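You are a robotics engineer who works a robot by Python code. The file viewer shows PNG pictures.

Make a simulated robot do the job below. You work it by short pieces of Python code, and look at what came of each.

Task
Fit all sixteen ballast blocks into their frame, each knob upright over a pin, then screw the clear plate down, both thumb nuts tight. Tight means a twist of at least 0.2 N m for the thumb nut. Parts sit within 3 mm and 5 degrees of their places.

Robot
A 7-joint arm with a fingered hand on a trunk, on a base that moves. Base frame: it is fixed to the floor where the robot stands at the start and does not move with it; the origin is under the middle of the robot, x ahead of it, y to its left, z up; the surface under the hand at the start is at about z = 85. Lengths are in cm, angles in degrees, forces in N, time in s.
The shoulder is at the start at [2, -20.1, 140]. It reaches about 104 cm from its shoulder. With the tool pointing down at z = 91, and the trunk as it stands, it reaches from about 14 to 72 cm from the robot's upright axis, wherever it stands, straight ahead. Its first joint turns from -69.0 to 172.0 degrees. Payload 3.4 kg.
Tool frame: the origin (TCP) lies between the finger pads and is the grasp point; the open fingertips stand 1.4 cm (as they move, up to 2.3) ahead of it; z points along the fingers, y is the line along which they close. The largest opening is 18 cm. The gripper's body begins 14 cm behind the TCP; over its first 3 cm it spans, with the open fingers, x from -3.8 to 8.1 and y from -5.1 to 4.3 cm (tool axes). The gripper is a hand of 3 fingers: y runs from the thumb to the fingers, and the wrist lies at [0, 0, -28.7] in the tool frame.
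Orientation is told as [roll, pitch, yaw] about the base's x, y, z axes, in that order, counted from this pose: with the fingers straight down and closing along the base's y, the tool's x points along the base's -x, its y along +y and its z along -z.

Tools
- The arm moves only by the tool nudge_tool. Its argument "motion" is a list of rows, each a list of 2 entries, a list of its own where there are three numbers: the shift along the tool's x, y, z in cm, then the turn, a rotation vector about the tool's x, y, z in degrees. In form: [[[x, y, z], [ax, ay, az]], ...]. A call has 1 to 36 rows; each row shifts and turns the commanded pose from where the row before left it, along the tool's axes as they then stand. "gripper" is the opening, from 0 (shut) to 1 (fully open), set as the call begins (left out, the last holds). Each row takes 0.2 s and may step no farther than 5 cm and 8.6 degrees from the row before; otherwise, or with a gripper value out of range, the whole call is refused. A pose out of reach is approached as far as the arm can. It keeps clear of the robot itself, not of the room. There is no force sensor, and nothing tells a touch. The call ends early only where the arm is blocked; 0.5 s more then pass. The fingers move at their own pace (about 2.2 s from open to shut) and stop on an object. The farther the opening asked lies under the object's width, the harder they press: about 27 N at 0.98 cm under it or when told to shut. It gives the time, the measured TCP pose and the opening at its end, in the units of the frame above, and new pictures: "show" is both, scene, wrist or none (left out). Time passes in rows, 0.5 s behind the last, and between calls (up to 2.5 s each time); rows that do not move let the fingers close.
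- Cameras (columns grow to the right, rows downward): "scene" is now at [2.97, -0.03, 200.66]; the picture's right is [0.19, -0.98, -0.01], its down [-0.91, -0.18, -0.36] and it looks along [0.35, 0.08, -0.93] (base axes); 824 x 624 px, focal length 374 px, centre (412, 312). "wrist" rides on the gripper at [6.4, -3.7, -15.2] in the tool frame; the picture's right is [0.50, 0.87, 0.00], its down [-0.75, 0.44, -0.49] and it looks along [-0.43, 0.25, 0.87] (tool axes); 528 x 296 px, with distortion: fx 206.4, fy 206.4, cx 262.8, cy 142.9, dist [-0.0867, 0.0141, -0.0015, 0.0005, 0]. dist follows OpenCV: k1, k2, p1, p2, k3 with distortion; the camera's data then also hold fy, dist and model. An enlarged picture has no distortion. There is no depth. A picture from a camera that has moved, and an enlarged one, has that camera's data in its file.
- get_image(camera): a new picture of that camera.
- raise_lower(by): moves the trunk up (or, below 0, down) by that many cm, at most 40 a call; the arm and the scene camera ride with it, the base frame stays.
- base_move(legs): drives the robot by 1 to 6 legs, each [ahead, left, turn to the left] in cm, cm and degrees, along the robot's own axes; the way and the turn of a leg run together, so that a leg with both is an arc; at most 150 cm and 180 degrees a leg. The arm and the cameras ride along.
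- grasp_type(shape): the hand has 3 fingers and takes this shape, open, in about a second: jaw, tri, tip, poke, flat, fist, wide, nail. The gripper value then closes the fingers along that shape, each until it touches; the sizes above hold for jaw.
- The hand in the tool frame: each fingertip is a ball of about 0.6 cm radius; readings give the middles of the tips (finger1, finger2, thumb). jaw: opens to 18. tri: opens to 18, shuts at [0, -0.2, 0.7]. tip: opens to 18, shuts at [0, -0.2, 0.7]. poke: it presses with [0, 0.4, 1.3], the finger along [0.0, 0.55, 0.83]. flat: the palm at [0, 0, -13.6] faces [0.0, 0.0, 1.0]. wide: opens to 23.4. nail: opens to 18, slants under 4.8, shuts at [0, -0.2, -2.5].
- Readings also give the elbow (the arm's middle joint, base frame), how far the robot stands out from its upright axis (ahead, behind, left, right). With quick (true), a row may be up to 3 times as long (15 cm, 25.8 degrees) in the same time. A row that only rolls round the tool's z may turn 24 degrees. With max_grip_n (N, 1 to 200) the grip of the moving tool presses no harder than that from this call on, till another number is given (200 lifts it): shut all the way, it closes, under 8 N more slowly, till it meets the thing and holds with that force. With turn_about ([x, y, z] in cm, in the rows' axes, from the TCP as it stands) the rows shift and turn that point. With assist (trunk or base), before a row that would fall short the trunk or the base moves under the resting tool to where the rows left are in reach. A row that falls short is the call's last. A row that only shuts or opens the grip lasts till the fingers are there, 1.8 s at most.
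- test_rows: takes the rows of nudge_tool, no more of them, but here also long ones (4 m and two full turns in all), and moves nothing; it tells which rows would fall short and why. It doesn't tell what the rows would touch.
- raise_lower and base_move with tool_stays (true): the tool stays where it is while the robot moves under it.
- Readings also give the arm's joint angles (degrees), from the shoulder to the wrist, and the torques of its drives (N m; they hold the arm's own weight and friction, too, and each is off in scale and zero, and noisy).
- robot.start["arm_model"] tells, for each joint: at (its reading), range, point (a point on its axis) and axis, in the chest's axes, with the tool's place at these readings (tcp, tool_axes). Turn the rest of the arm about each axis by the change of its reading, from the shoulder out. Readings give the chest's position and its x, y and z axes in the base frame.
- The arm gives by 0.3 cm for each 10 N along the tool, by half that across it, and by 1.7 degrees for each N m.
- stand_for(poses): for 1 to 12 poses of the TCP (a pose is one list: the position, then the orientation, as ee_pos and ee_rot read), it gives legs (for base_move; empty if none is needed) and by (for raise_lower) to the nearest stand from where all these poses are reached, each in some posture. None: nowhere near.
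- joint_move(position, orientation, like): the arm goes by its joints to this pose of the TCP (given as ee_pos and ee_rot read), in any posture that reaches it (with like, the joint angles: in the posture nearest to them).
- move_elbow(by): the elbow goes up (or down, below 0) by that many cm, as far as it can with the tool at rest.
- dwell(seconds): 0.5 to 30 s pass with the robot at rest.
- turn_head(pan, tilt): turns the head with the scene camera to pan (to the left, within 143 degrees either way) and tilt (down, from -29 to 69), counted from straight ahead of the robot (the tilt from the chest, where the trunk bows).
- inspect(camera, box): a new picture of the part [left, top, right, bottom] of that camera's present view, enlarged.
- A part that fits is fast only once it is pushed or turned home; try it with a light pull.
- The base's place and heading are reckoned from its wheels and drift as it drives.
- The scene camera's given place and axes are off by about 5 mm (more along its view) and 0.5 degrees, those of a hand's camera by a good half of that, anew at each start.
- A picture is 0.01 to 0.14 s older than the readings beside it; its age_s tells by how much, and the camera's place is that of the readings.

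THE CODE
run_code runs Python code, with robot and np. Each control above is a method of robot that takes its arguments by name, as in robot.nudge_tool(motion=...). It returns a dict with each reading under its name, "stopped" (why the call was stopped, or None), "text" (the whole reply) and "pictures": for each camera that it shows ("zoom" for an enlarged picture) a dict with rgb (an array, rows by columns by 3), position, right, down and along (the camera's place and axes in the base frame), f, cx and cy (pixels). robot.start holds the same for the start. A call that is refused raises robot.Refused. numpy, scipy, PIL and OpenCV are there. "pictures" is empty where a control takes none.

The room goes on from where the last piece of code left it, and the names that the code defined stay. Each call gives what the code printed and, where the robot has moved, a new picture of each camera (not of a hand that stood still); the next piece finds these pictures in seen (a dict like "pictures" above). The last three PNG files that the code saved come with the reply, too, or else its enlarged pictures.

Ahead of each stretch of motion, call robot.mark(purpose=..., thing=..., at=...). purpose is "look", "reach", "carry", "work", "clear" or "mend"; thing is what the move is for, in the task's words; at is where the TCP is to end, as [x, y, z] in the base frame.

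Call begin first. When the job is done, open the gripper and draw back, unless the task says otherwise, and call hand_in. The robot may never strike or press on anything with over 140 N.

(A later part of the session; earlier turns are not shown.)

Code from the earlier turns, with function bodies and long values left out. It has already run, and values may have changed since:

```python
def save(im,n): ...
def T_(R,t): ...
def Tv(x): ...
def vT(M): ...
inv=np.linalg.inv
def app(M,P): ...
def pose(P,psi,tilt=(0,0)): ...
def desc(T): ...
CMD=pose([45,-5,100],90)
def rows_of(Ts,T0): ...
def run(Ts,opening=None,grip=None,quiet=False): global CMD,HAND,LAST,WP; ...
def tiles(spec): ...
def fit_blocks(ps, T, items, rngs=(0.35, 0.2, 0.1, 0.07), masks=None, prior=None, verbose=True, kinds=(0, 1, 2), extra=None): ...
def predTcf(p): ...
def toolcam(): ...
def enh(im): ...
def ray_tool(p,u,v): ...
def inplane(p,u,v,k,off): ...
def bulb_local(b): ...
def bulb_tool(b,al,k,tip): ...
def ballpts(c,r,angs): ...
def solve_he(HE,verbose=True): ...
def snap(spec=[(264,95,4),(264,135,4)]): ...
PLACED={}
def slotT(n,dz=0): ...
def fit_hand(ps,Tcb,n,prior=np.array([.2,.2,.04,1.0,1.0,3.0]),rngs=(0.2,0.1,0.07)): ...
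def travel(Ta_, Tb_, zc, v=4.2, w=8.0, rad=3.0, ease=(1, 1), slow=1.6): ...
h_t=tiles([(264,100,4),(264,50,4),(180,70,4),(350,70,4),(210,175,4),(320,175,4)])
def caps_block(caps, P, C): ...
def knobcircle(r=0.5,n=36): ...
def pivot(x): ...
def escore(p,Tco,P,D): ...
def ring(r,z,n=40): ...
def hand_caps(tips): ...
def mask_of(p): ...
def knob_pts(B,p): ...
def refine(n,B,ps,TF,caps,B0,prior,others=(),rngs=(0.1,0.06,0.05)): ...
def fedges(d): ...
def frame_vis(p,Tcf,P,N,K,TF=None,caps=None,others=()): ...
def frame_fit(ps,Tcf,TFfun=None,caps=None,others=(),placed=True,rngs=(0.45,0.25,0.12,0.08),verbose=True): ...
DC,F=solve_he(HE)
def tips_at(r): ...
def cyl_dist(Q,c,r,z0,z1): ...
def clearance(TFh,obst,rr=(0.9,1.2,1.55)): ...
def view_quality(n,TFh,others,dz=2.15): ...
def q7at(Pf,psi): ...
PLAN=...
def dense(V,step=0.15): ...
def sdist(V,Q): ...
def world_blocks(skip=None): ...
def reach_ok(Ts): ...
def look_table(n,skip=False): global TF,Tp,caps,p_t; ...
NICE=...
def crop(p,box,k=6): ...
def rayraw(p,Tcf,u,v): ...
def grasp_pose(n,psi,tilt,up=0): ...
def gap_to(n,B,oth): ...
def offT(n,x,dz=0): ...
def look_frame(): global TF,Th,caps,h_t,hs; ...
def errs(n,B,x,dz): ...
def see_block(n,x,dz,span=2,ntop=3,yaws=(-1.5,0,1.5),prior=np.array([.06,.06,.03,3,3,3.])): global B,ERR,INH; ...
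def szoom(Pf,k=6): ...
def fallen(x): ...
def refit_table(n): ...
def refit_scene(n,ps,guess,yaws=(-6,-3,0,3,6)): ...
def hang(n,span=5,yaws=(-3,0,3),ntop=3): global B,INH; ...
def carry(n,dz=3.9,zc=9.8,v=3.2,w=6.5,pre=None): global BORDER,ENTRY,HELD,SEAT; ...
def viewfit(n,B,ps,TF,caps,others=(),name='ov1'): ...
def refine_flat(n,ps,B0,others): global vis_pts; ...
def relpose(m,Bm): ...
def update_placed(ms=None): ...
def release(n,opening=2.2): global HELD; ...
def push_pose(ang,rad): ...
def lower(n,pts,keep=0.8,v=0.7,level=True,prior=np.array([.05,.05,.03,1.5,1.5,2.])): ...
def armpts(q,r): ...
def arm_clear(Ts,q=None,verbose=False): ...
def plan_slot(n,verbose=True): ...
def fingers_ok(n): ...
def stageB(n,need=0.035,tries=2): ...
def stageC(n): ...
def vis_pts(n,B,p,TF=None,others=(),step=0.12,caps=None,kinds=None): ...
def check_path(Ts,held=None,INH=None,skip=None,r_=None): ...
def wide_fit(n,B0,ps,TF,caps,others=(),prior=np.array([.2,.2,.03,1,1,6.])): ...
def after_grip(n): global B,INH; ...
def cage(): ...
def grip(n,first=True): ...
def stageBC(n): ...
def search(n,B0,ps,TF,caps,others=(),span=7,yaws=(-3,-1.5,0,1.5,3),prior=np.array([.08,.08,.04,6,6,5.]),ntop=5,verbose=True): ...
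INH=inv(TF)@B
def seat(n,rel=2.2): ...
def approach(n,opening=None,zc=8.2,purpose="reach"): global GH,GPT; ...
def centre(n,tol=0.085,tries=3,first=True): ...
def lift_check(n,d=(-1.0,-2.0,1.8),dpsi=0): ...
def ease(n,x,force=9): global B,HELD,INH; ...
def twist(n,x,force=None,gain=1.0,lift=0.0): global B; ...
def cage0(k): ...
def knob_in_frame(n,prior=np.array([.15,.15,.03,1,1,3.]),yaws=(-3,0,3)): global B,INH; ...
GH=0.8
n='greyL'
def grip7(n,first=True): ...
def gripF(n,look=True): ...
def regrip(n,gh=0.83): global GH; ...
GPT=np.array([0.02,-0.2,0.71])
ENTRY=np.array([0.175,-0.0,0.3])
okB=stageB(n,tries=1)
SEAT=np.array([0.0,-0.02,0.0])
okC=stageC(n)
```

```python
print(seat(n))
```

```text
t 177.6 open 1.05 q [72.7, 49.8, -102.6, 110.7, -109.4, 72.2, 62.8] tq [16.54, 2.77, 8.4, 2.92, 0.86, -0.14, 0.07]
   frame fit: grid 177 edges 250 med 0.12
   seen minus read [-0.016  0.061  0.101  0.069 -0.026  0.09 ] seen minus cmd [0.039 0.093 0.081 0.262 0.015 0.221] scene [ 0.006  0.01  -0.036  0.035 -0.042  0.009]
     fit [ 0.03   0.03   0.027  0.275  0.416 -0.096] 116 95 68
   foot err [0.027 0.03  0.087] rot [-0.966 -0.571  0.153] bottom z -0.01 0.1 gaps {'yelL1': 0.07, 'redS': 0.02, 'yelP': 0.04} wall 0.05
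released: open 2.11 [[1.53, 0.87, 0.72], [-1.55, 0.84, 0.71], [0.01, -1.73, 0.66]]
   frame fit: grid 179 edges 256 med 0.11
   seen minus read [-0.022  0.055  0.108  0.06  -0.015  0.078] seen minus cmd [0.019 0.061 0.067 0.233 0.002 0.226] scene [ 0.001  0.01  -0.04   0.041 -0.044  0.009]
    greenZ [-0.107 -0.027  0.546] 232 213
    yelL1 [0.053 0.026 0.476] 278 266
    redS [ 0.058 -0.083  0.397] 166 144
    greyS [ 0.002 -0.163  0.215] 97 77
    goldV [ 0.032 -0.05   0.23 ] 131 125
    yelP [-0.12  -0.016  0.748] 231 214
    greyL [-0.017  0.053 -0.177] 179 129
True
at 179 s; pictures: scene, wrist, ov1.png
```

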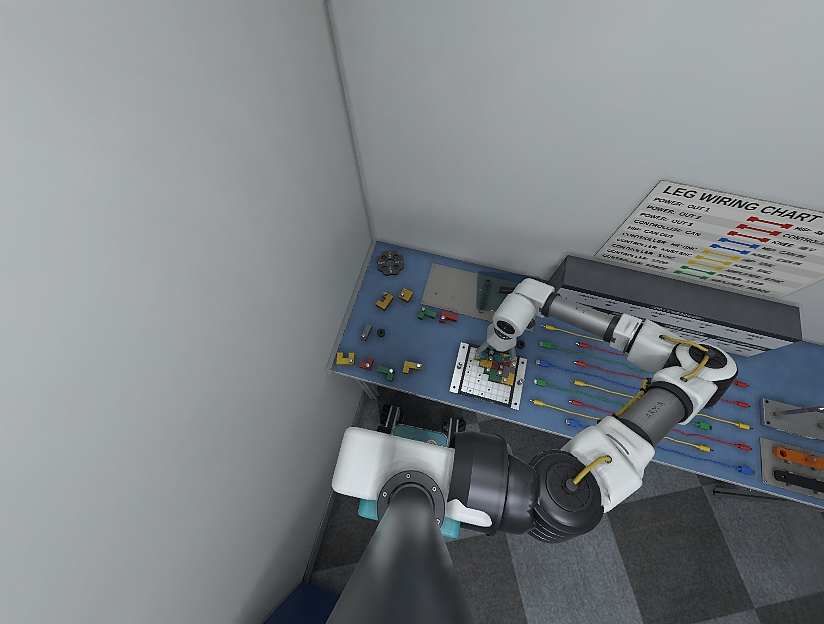

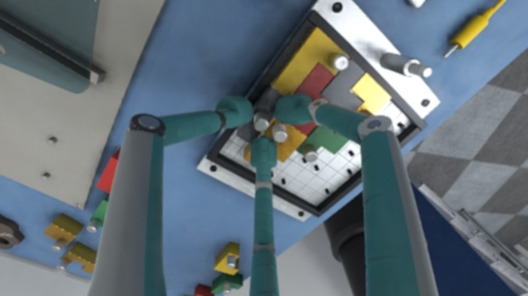

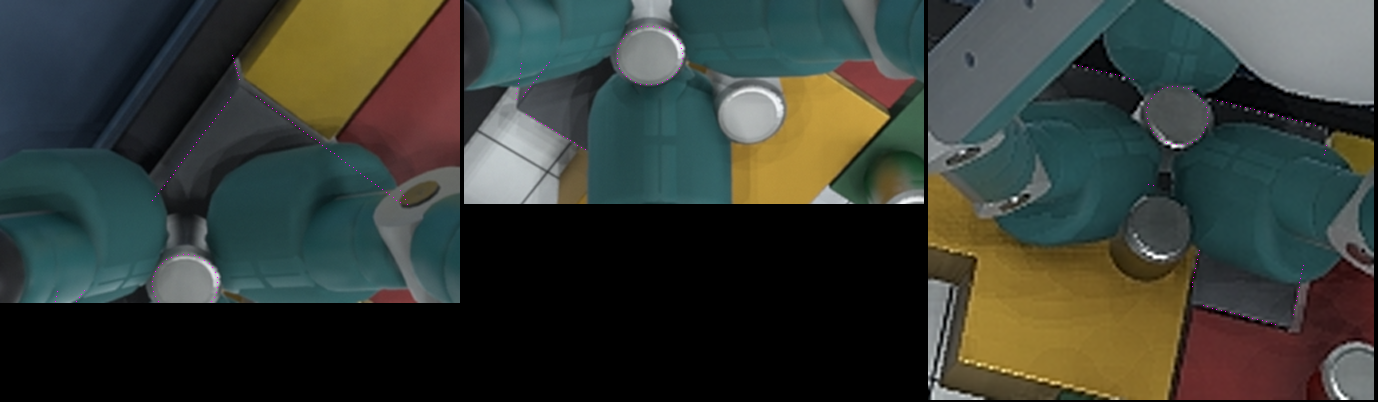

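```python
def approach(n,opening=None,zc=8.2,purpose="reach",dry=False):
    global GPT,GH
    psi,tilt=PLAN[n];GPT=np.array([0.01,-0.2,0.71]);GH=0.83+0.006*np.hypot(*tilt)
    Ts=travel(CMD,F@grasp_pose(n,psi,tilt,1.1),F[2,3]+zc,rad=2.6)
    c,w=check_path(Ts,skip=n);a=arm_clear(Ts);print('   arm',a)
    if dry: return
    assert c>-0.05 and w>0.8 and min(a[:2])>1.2 and reach_ok(Ts)
    robot.mark(purpose=purpose,thing=NICE[n]+" ballast block",at=[float(x) for x in (F@grasp_pose(n,psi,tilt))[:3,3]])
    run(Ts,opening=opening);look_table(n);refit_table(n)
n='yelU';PLAN[n]=(145,(5,0));approach(n)
```

```text
path: 16 rows; clearance block 9.00  fingers 0.20 greyL@0 left wall 2.0 back wall 23.8
   arm (np.float64(3.5), np.float64(19.3), array([  69.,   -9., -103.,   88., -112.,   75.,   50.]))
t 182.7 open 2.16 cmd [ 36.137  35.504  89.613 145.234   4.997  -0.008] hand-cmd [ 0.142  0.133 -0.055 -0.107 -0.133 -0.014]
   q [68.4, -9.1, -102.7, 87.7, -112.7, 76.0, 50.3] tq [16.47, -4.22, 8.74, 3.13, 0.7, -0.25, 0.12] tips [[1.53, 0.87, 0.72], [-1.55, 0.84, 0.71], [-0.03, -1.88, 0.68]] trunk 3.7
n 360 med 0.27 inl 0.81
   seen minus read [ 0.043 -0.107  0.015  0.069 -0.021  0.028] seen minus cmd [ 0.183  0.027 -0.04  -0.05  -0.196 -0.002]
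   block vs map [ 0.     0.004  0.    -0.003 -0.002 -0.05 ] (228, np.int64(200))
at 183 s; pictures: scene, wrist, ov2.png
```

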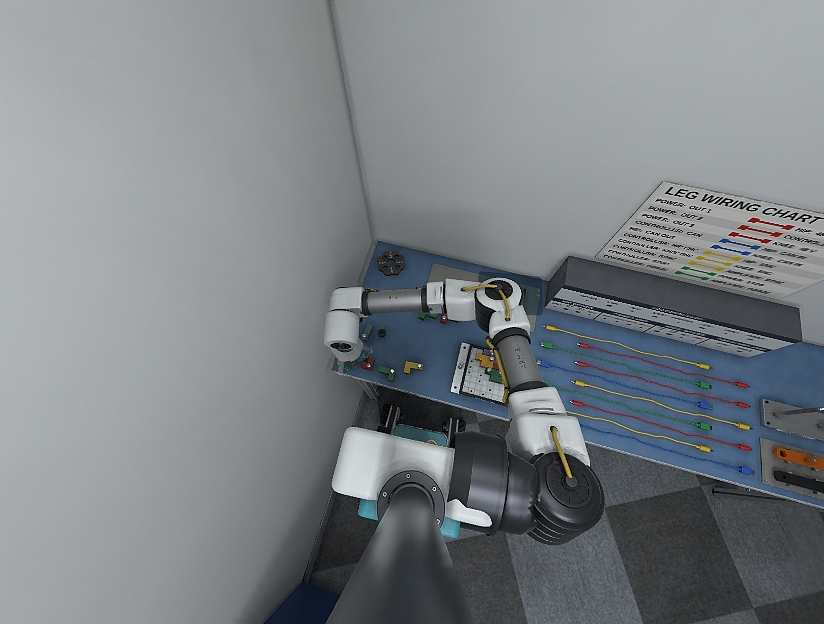

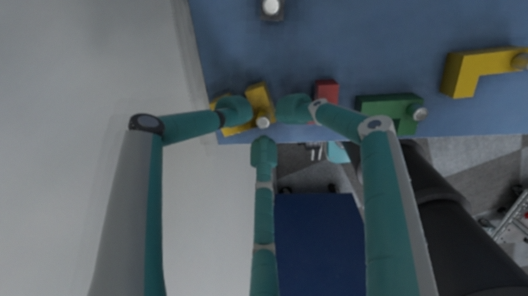

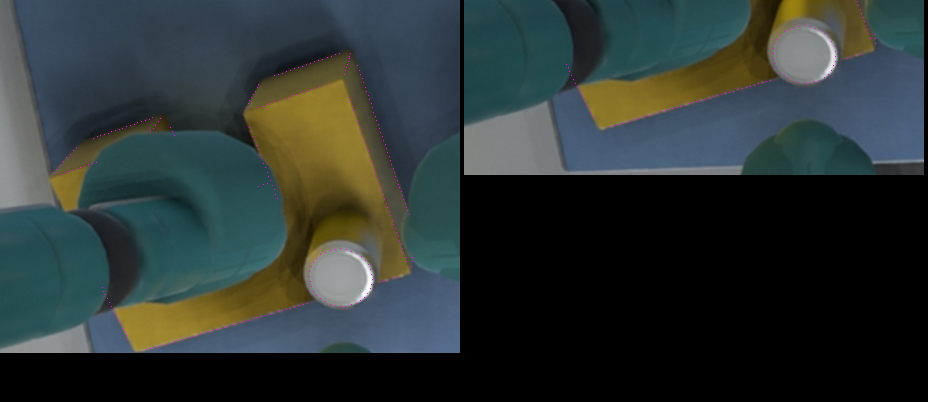

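```python
ok=grip7(n);print(ok)
if ok: ok=gripF(n);print(ok)
```

```text
knob in tool [-0.078 -0.005  1.763]
n 388 med 0.23 inl 0.86
   seen minus read [ 0.023 -0.146 -0.023  0.044 -0.103  0.015] seen minus cmd [ 0.198  0.06   0.049 -0.16  -0.363  0.038]
   block vs map [-0.001  0.002  0.    -0.001 -0.002 -0.058] (213, np.int64(190))
   knob in tool [-0.013 -0.147  0.78 ]
   7 N: open 0.83 [[0.91, 0.49, 0.74], [-0.91, 0.49, 0.76], [0.0, -0.95, 0.64]]
n 123 med 0.15 inl 0.89
   seen minus read [ 0.051 -0.12   0.036 -0.003 -0.01  -0.009] seen minus cmd [ 0.237  0.118  0.078 -0.214 -0.269  0.014]
   wide fit 188 156
   moved by grip [-0.053 -0.046  0.02   0.021 -0.565 -0.786] grip point in tool [-0.015  0.001  0.779] cage 123.47
   cage0 [120. 121. 119.] tips over top [0.817 0.899 1.057]
False
at 185 s; pictures: scene, wrist, ov2.png, ov1.png
```

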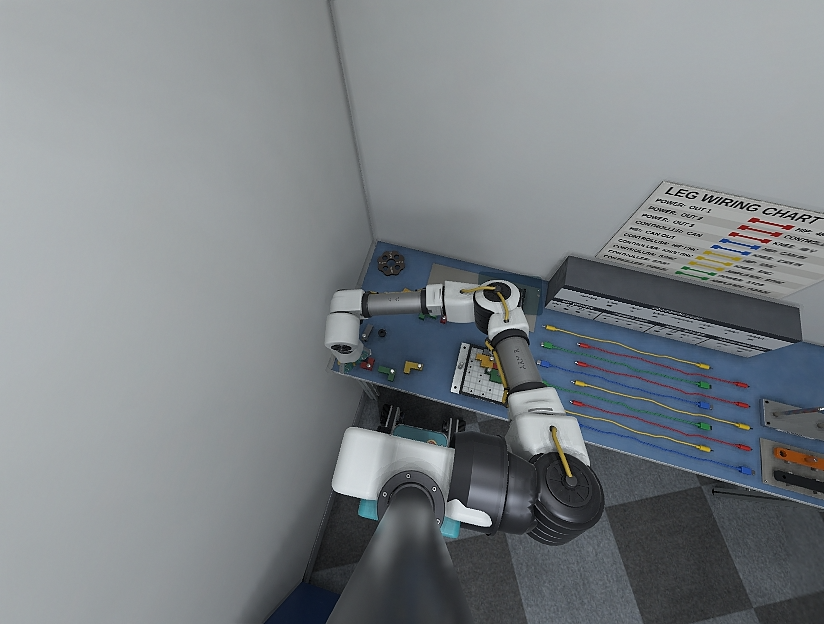

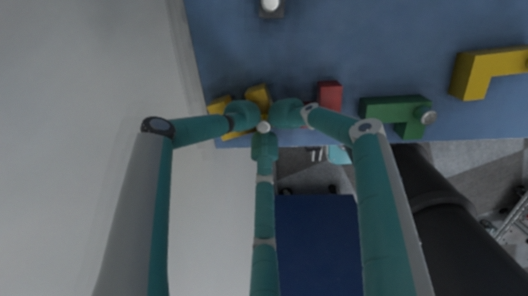

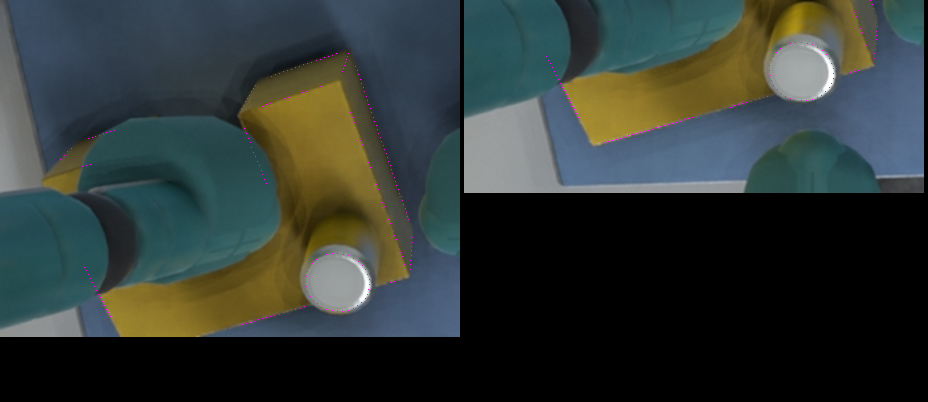

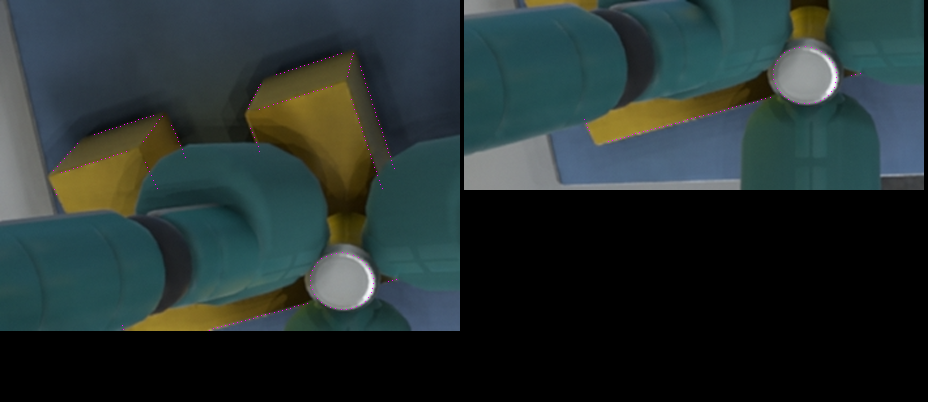

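```python
def gripN(n,N):
    run([CMD],opening=0,grip=N,quiet=True);print('t',LAST['time_s'],N,'N: open',LAST['opening'],LAST['fingertips'])
    look_table(n,skip=True);after_grip(n);k=app(INH,[0,0,GH]);print('   cage0',cage0(k),'tips over top',app(inv(INH),LAST['fingertips'])[:,2]);return k
k=gripN(n,17)
if k[1]<0.06 and abs(k[0])<0.1: k=gripN(n,200)
```

```text
t 185.6 17 N: open 0.83 [[0.87, 0.46, 0.59], [-0.73, 0.45, 0.76], [-0.08, -0.89, 0.71]]
n 130 med 0.17 inl 0.87
   seen minus read [ 0.052 -0.121  0.023 -0.021 -0.012 -0.01 ] seen minus cmd [ 0.22   0.104  0.048 -0.232 -0.282  0.039]
   wide fit 180 152
   moved by grip [-0.093 -0.064  0.022 -0.057 -0.62  -1.155] grip point in tool [-0.025  0.019  0.746] cage 122.35
   cage0 [122. 121. 117.] tips over top [0.937 0.86  0.956]
t 186.2 200 N: open 0.75 [[0.87, 0.46, 0.59], [-0.73, 0.45, 0.76], [-0.08, -0.89, 0.71]]
n 129 med 0.19 inl 0.91
   seen minus read [ 0.056 -0.081  0.026  0.042 -0.009 -0.005] seen minus cmd [ 0.222  0.096  0.02  -0.227 -0.373  0.056]
   wide fit 179 148
   moved by grip [-0.096 -0.067  0.016 -0.104 -0.767 -1.046] grip point in tool [-0.034  0.017  0.725] cage 122.0
   cage0 [122. 122. 116.] tips over top [0.914 0.841 0.931]
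at 186 s; pictures: scene, wrist, ov1.png
```

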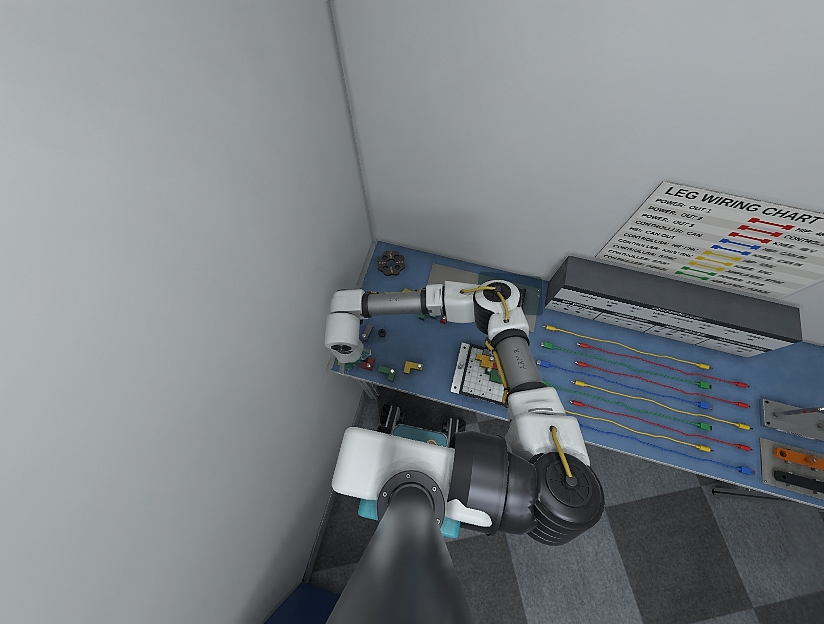

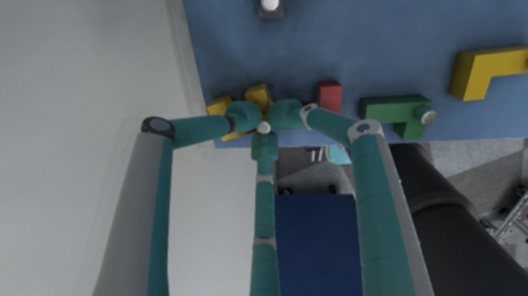

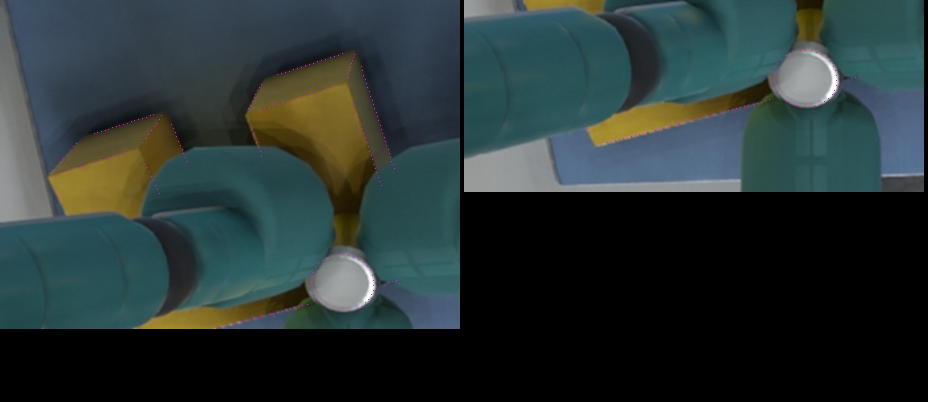

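```python
lift_check(n,(0.8,-1.0,2.0),-3)
```

```text
path: 4 rows; clearance block 2.94 redV@3 fingers 2.46 redV@0 left wall 2.3 back wall 34.1
t 187.5 open 0.75 [[0.75, 0.45, 0.61], [-0.73, 0.45, 0.76], [-0.08, -0.89, 0.71]]
n 183 med 0.15 inl 0.8
   seen minus read [ 0.09  -0.146  0.025 -0.032 -0.022  0.003] seen minus cmd [ 0.167  0.014 -0.062  0.225 -0.021  0.042]
     fit [-0.001  0.013  0.033 -4.196 -1.135  0.17 ] 179 156 138
grip point in tool [-0.046  0.009  0.694] knob axis in tool [-7.286 -5.254] tilt [-2.504  3.474] over bench 1.64 2.11
   cage 121.14
at 187 s; pictures: scene, wrist, ov1.png
```

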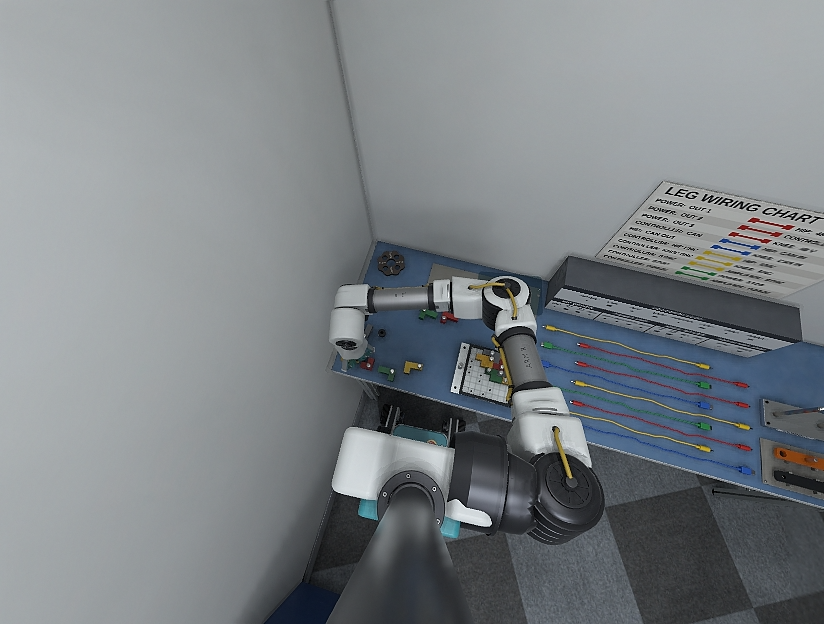

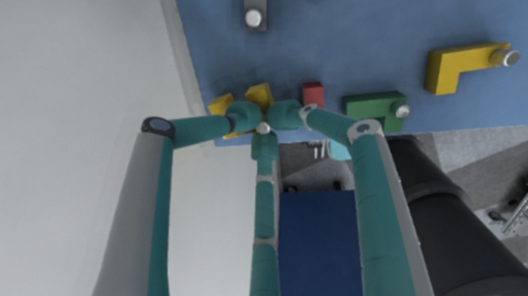

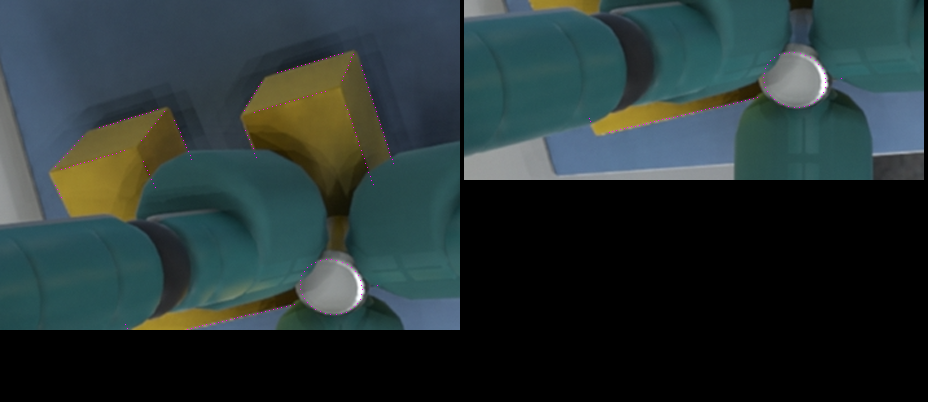

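```python
ok=carry(n,dz=3.8);fingers_ok(n)
```

```text
seat [-0.1 -0.   0. ] ({'yelP': 0.02, 'greyL': 0.04}, 0.09) entry [-0.175  0.125  0.5  ] ({'yelP': 0.08, 'greyL': 0.19}, -0.08)
   path: 21 rows; clearance block 1.19 post@18 fingers 2.92 redV@0 left wall 3.6 back wall 30.9
   to [46.078  0.089 93.12  41.76   0.934 -8.999]
t 192.2 open 0.81 cmd [46.078  0.089 93.12  41.76   0.934 -8.999] hand-cmd [ 0.256  0.168  0.172  0.215 -0.065  0.039]
   q [66.2, 46.7, -93.2, 127.0, -124.8, 82.6, 135.6] tq [15.51, 2.67, 7.93, 4.19, 0.57, -0.11, 0.02] tips [[0.6, 0.28, 0.53], [-0.89, 0.51, 0.71], [-0.08, -0.89, 0.71]] trunk 3.7
   frame fit: grid 199 edges 88 med 0.08
   seen minus read [-0.124 -0.058 -0.012 -0.077 -0.048 -0.203] seen minus cmd [ 0.135  0.111  0.161  0.126 -0.12  -0.118] scene [ 0.001  0.008 -0.016  0.037 -0.109  0.015]
     fit [-0.021  0.12  -0.076 -3.787 -0.042 -0.271] 151 132 82
   foot err [0.076 0.121 0.091] rot [-0.182  3.668 -0.16 ] bottom z 3.6 3.95 gaps {'yelP': 0.01, 'greyL': 0.3} wall -0.18
   grip point [-0.139 -0.046  0.788] axis in tool [-10.106  -7.676]
   finger clearance at the seat (ball, pad) [1.84 1.28] at entry [1.86 1.3 ]
at 192 s; pictures: scene, wrist, ov1.png
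```

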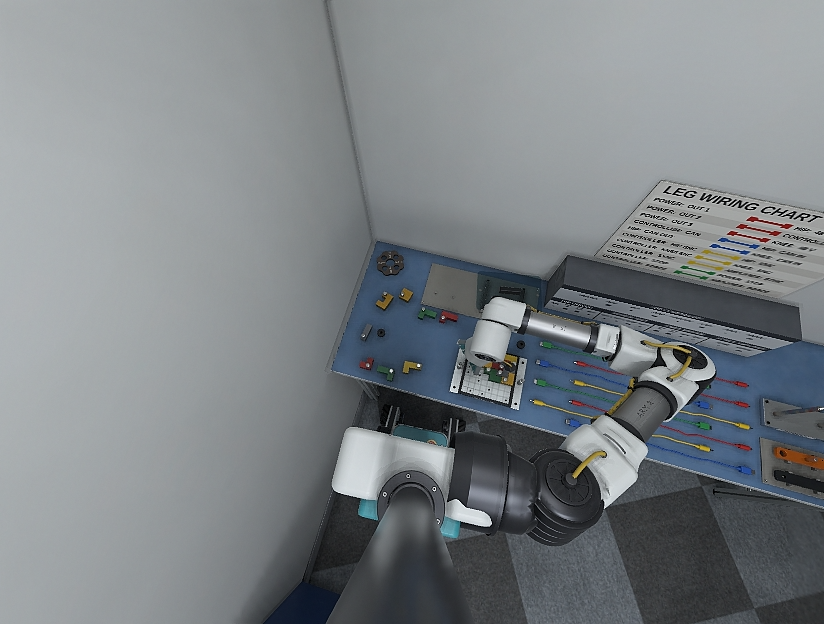

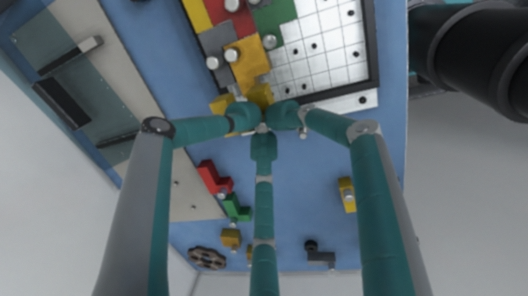

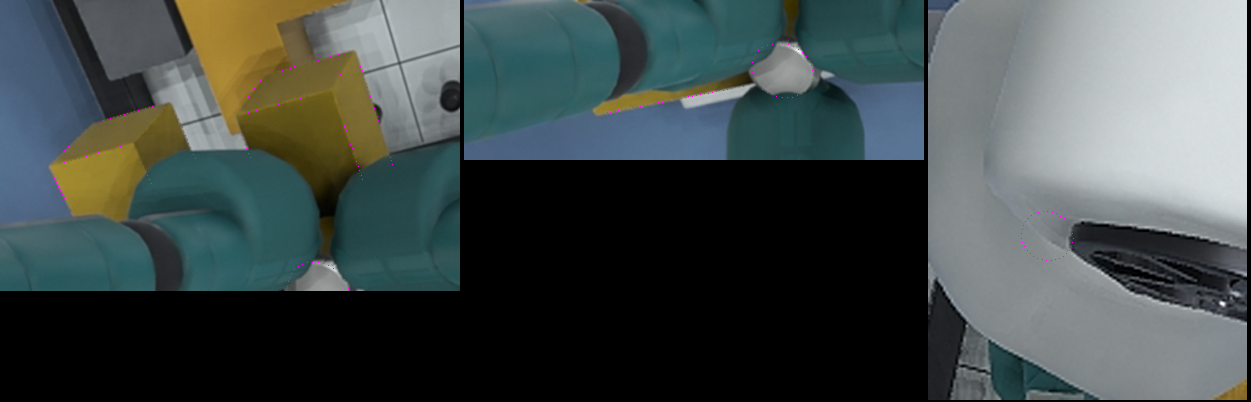

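```python
I0=INH.copy();see_block(n,ENTRY,3.8,span=3,ntop=5,yaws=(-1,0,1),prior=np.array([.12,.12,.08,6,6,5.]));print('   grip point',app(INH,[0,0,GH]),'axis in tool',np.degrees(INH[:2,2]),vT(inv(I0)@INH))
save(tiles([h_t[0]['rgb'],h_t[1]['rgb']]) if False else h_t[1]['rgb'],'k')
```

```text
frame fit: grid 198 edges 86 med 0.08
   seen minus read [-0.127 -0.063 -0.009 -0.081 -0.015 -0.225] seen minus cmd [ 0.132  0.107  0.164  0.122 -0.086 -0.141] scene [ 0.001  0.008 -0.016  0.038 -0.108  0.016]
     fit [-0.014  0.011 -0.031  0.03  -0.165 -0.031] 152 136 127
   foot err [0.085 0.125 0.062] rot [-0.314  3.615 -0.187] bottom z 3.58 3.93 gaps {'yelP': 0.0, 'greyL': 0.3} wall -0.19
   grip point [-0.151 -0.039  0.821] axis in tool [-10.193  -7.533] [-0.012  0.012 -0.031  0.03  -0.165 -0.031]
at 192 s; pictures: ov1.png, k.png
```

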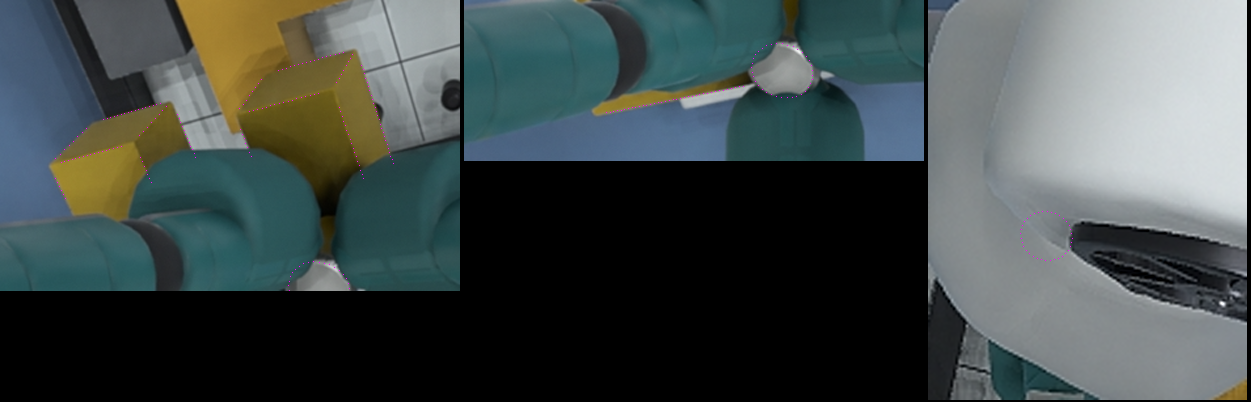

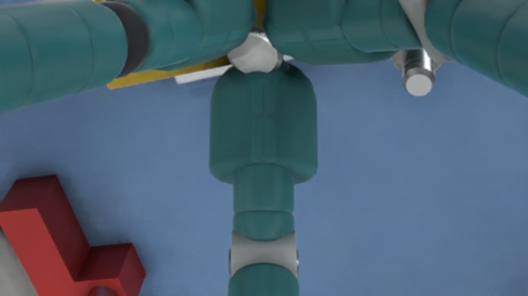

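```python
def creep(rx,ry=0,dz=0.0):
    global INH
    INH=INH@T_(np.eye(3),[0,0,GH-dz])@Tv([0,0,0,rx,ry,0])@T_(np.eye(3),[0,0,-GH])
creep(-0.9,0,0.025)
ENTRY=np.array([-0.135,0.125,0.5]);print(gap_to(n,offT(n,ENTRY),[(m,Bm) for m,Bm in PLACED.items() if m!=n]))
print(desc(offT(n,ENTRY,2.2)@inv(INH)),reach_ok([F@offT(n,ENTRY,2.2)@inv(INH),F@offT(n,SEAT,0)@inv(INH)]))
lower(n,[(ENTRY,2.2)],keep=0.7,v=0.8,prior=np.array([.08,.08,.06,3,3,2.]));print('   grip point',app(INH,[0,0,GH]),'axis in tool',np.degrees(INH[:2,2]))
```

```text
({'greenZ': np.float64(2.0340161968239654), 'redS': np.float64(3.9030109904591384), 'greyS': np.float64(5.773181315087303), 'yelP': np.float64(0.04317242283882338), 'greyL': np.float64(0.18936316489629546)}, np.float64(-0.07613716454603026))
[  2.237   6.336   5.806  41.843   1.205 -13.624] True
t 193.5 open 0.8 q [63.6, 47.0, -94.8, 129.7, -133.5, 82.3, 139.2] tq [14.9, 2.23, 7.63, 4.94, 0.44, -0.05, 0.05]
   frame fit: grid 183 edges 77 med 0.1
   seen minus read [ 0.099  0.026  0.021  0.083 -0.126 -0.102] seen minus cmd [ 0.183  0.044  0.123 -0.06  -0.119 -0.172] scene [ 0.003  0.001 -0.04  -0.028 -0.078  0.006]
     fit [ 0.03  -0.028  0.053  1.001  0.587 -0.399] 151 132 112
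   foot err [ 0.087 -0.034  0.062] rot [ 0.563 -1.074 -0.548] bottom z 2.22 2.35 gaps {'yelP': -0.03, 'greyL': 0.13} wall -0.0
   grip point [-0.117 -0.048  0.787] axis in tool [-9.73  -7.905]
at 193 s; pictures: scene, wrist, ov1.png
```

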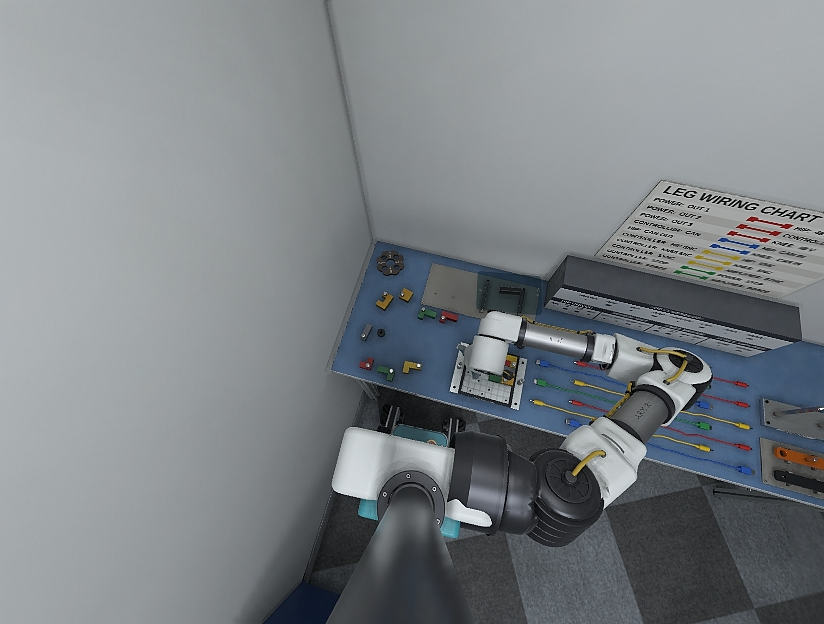

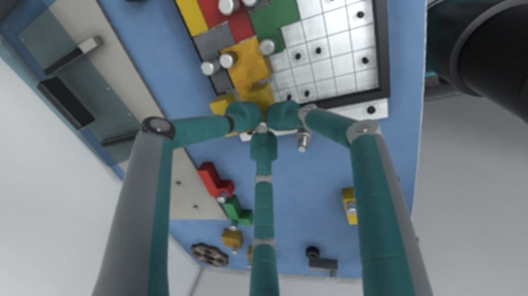

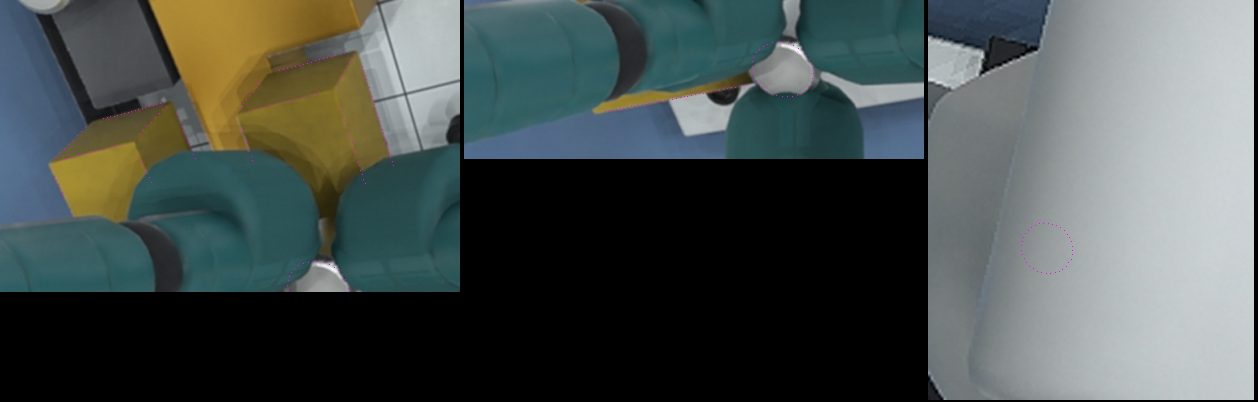

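```python
ENTRY=np.array([-0.175,0.125,0.5])
lower(n,[(ENTRY,2.1)],keep=1.0,v=0.7,prior=np.array([.05,.05,.04,1.5,1.5,2.]));print('   grip point',app(INH,[0,0,GH]),'axis in tool',np.degrees(INH[:2,2]))
```

```text
t 194.3 open 0.81 q [63.7, 46.3, -94.9, 128.6, -132.1, 82.6, 138.0] tq [15.66, 2.32, 7.17, 4.27, 0.6, -0.02, 0.1]
   frame fit: grid 184 edges 78 med 0.1
   seen minus read [-0.086  0.04   0.001  0.153 -0.17  -0.026] seen minus cmd [ 0.101  0.028  0.068  0.084 -0.305 -0.082] scene [ 0.006  0.007 -0.035 -0.02  -0.079  0.004]
     fit [ 0.007 -0.003  0.009  0.     0.127  0.249] 150 129 118
   foot err [-0.091 -0.029 -0.046] rot [-0.087  0.091  0.37 ] bottom z 2.05 2.06 gaps {'yelP': 0.02, 'greyL': 0.18} wall -0.08
   grip point [-0.111 -0.052  0.777] axis in tool [-9.645 -8.   ]
at 194 s; pictures: scene, wrist, ov1.png
```

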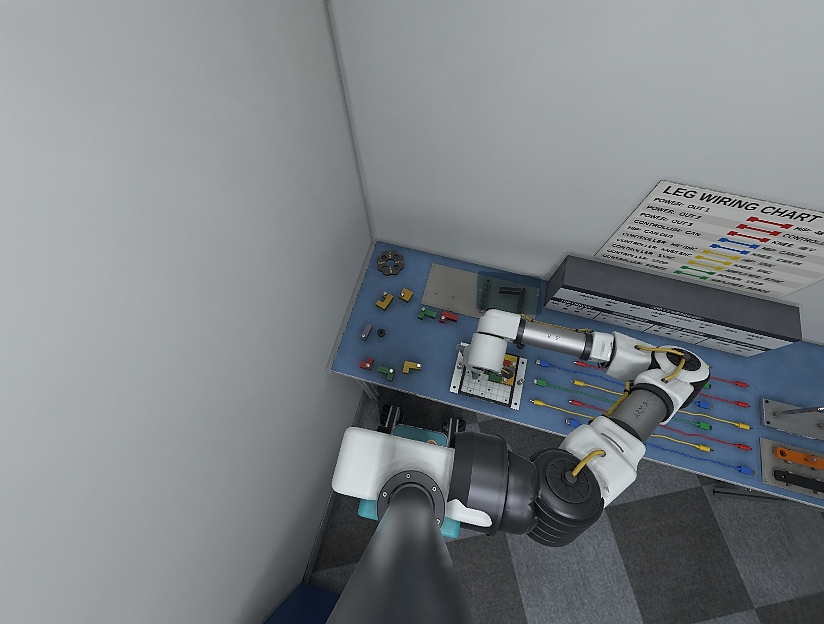

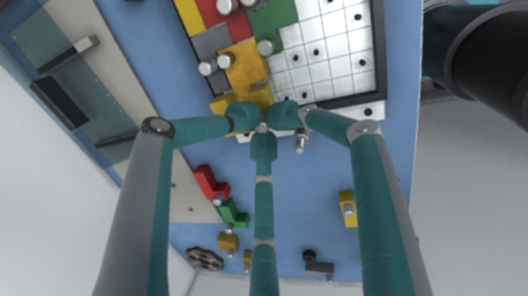

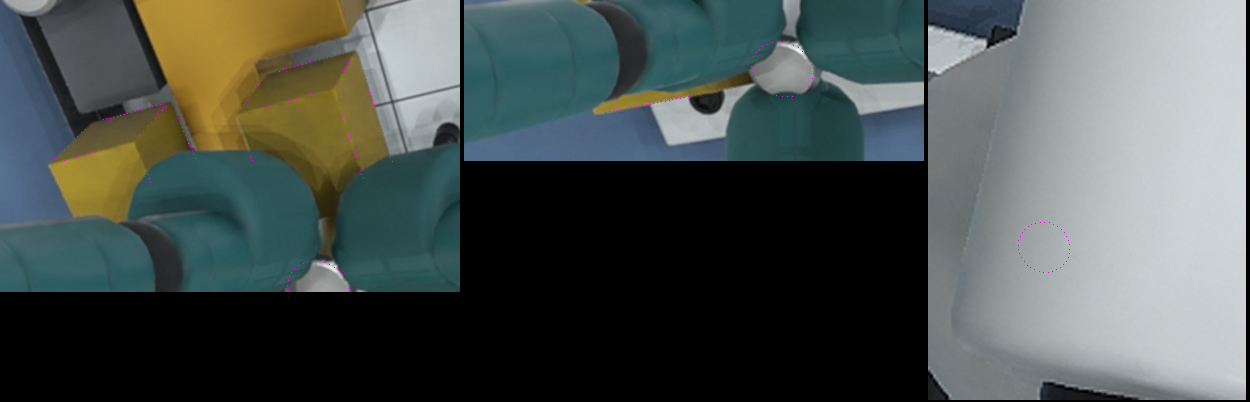

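```python
SEAT=np.array([-0.1,-0.02,0.2]);okC=stageC(n);print(okC);print('   grip point',app(INH,[0,0,GH]),'axis in tool',np.degrees(INH[:2,2]))
```

```text
t 195.6 open 0.8 q [63.0, 46.4, -95.0, 127.7, -132.8, 81.8, 137.9] tq [14.68, 3.0, 7.91, 4.61, 0.49, -0.09, 0.01]
   frame fit: grid 173 edges 84 med 0.11
   seen minus read [-0.05   0.098  0.031 -0.021 -0.085 -0.04 ] seen minus cmd [ 0.099  0.035  0.052  0.243 -0.171  0.083] scene [ 0.004  0.011 -0.04  -0.028 -0.081  0.006]
     fit [-0.006 -0.007 -0.015  0.128 -0.14  -0.358] 126 114 105
   foot err [-0.012  0.017 -0.022] rot [-0.129  0.126 -0.187] bottom z 1.22 1.24 gaps {'yelP': 0.03, 'greyL': 0.04} wall 0.09
True
   grip point [-0.108 -0.041  0.79 ] axis in tool [-9.645 -7.812]
at 196 s; pictures: scene, wrist, ov1.png
```

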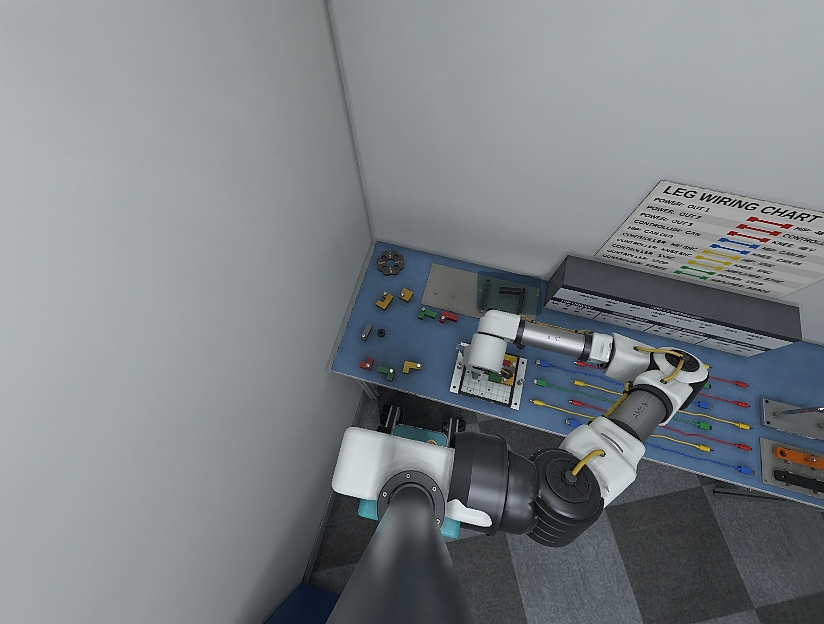

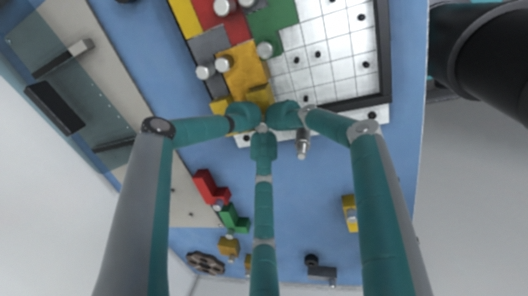

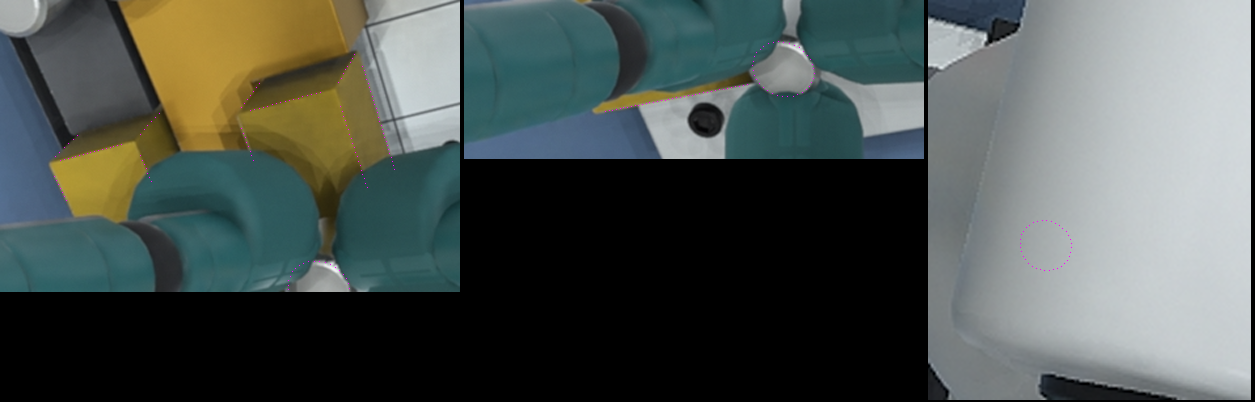

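```python
SEAT=np.array([-0.085,-0.01,0.1]);print(seat(n))
```

```text
t 197.0 open 0.79 q [62.3, 45.9, -96.1, 126.2, -134.0, 80.4, 137.9] tq [14.87, 3.43, 7.21, 4.48, 0.62, -0.04, 0.05]
   frame fit: grid 159 edges 99 med 0.11
   seen minus read [-0.035 -0.031 -0.013  0.06  -0.094 -0.039] seen minus cmd [ 0.185  0.1    0.083  0.153 -0.146  0.049] scene [ 0.001  0.006 -0.037 -0.018 -0.079  0.007]
     fit [-0.003 -0.015  0.006  0.287  0.194 -0.186] 91 87 82
   foot err [0.087 0.083 0.042] rot [ 0.109 -0.195 -0.272] bottom z -0.01 0.02 gaps {'yelP': -0.08, 'greyL': 0.1} wall 0.01
released: open 2.25 [[1.49, 0.88, 0.69], [-1.52, 0.89, 0.75], [-0.06, -1.68, 0.76]]
   frame fit: grid 148 edges 129 med 0.12
   seen minus read [-0.1    0.072  0.084  0.003 -0.148  0.015] seen minus cmd [ 0.214  0.073  0.024  0.155 -0.17  -0.022] scene [ 0.008  0.001 -0.042 -0.029 -0.08   0.005]
    greenZ [-0.1   -0.033  0.555] 148 145
    yelL1 [0.067 0.016 0.279] 112 112
    redS [ 0.128 -0.048  0.804] 113 72
    greyS [ 0.024 -0.175  0.013] 47 30
    goldV [ 0.032 -0.068  0.438] 67 67
    yelP [-0.082 -0.013  0.047] 175 146
    greyL [-0.006  0.049  0.58 ] 170 152
    yelU [-0.004  0.07  -0.121] 172 158
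True
at 198 s; pictures: scene, wrist, ov1.png
```

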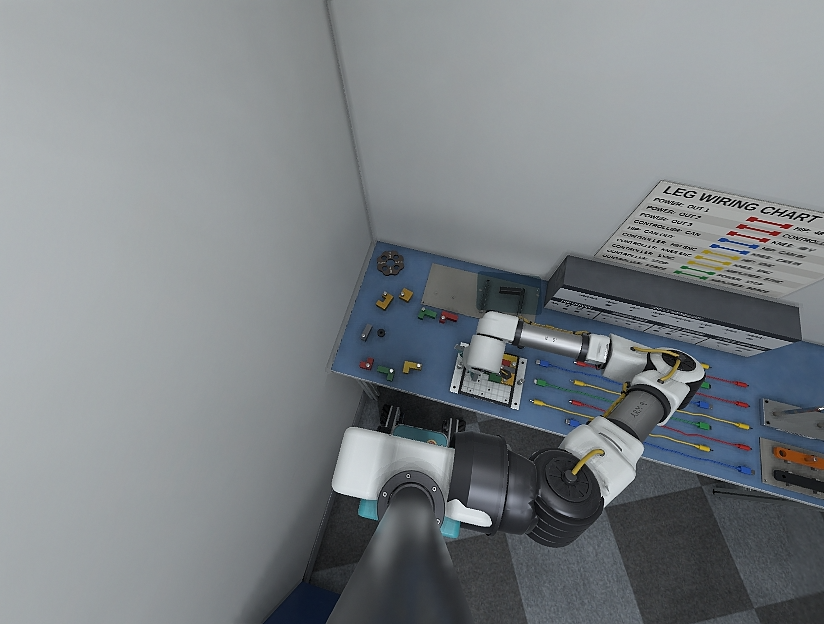

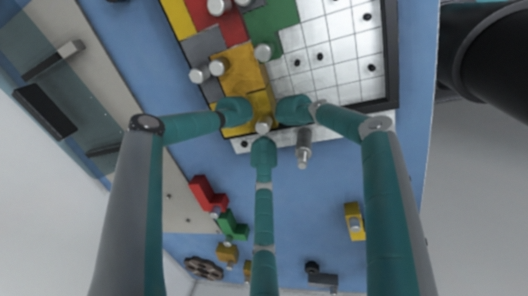

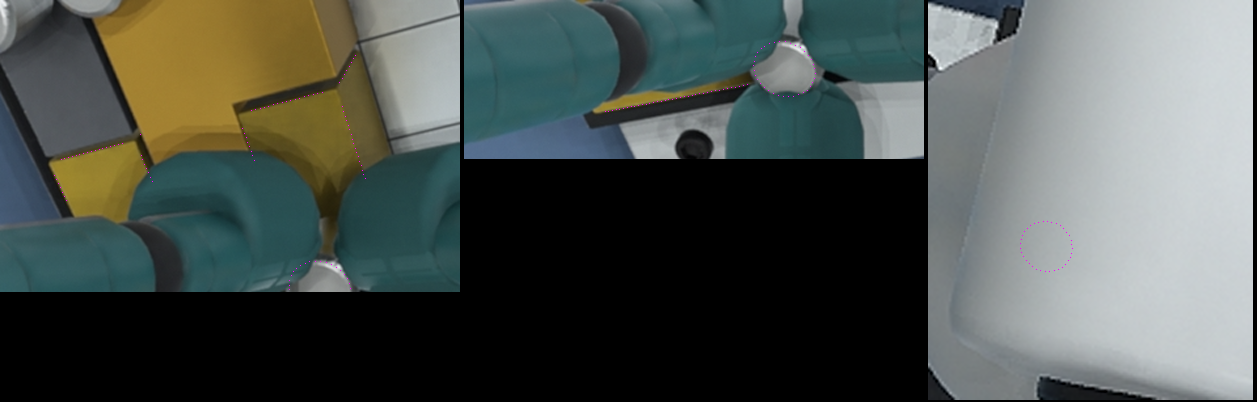

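```python
n='greyI';approach(n)
```

```text
path: 14 rows; clearance block 9.00  fingers 0.45 yelU@0 left wall 4.1 back wall 27.9
   arm (np.float64(4.8), np.float64(20.8), array([  68.,   -6.,  -98.,   78., -111.,   78.,   68.]))
t 201.6 open 2.26 cmd [ 44.593  34.347  89.612 113.233   1.997  -0.02 ] hand-cmd [ 0.032  0.222 -0.191  0.298 -0.045 -0.047]
   q [67.5, -6.4, -97.6, 77.9, -111.4, 78.9, 68.2] tq [18.86, -3.64, 8.3, 3.12, 0.72, -0.18, 0.09] tips [[1.51, 0.9, 0.72], [-1.52, 0.89, 0.75], [-0.06, -1.68, 0.76]] trunk 3.7
n 352 med 0.21 inl 0.78
   seen minus read [ 0.087 -0.14   0.101 -0.021  0.028  0.112] seen minus cmd [ 0.118  0.086 -0.09   0.266 -0.062  0.074]
   block vs map [-0.022  0.014  0.     0.003 -0.003 -0.163] (169, np.int64(84))
at 202 s; pictures: scene, wrist, ov2.png
```

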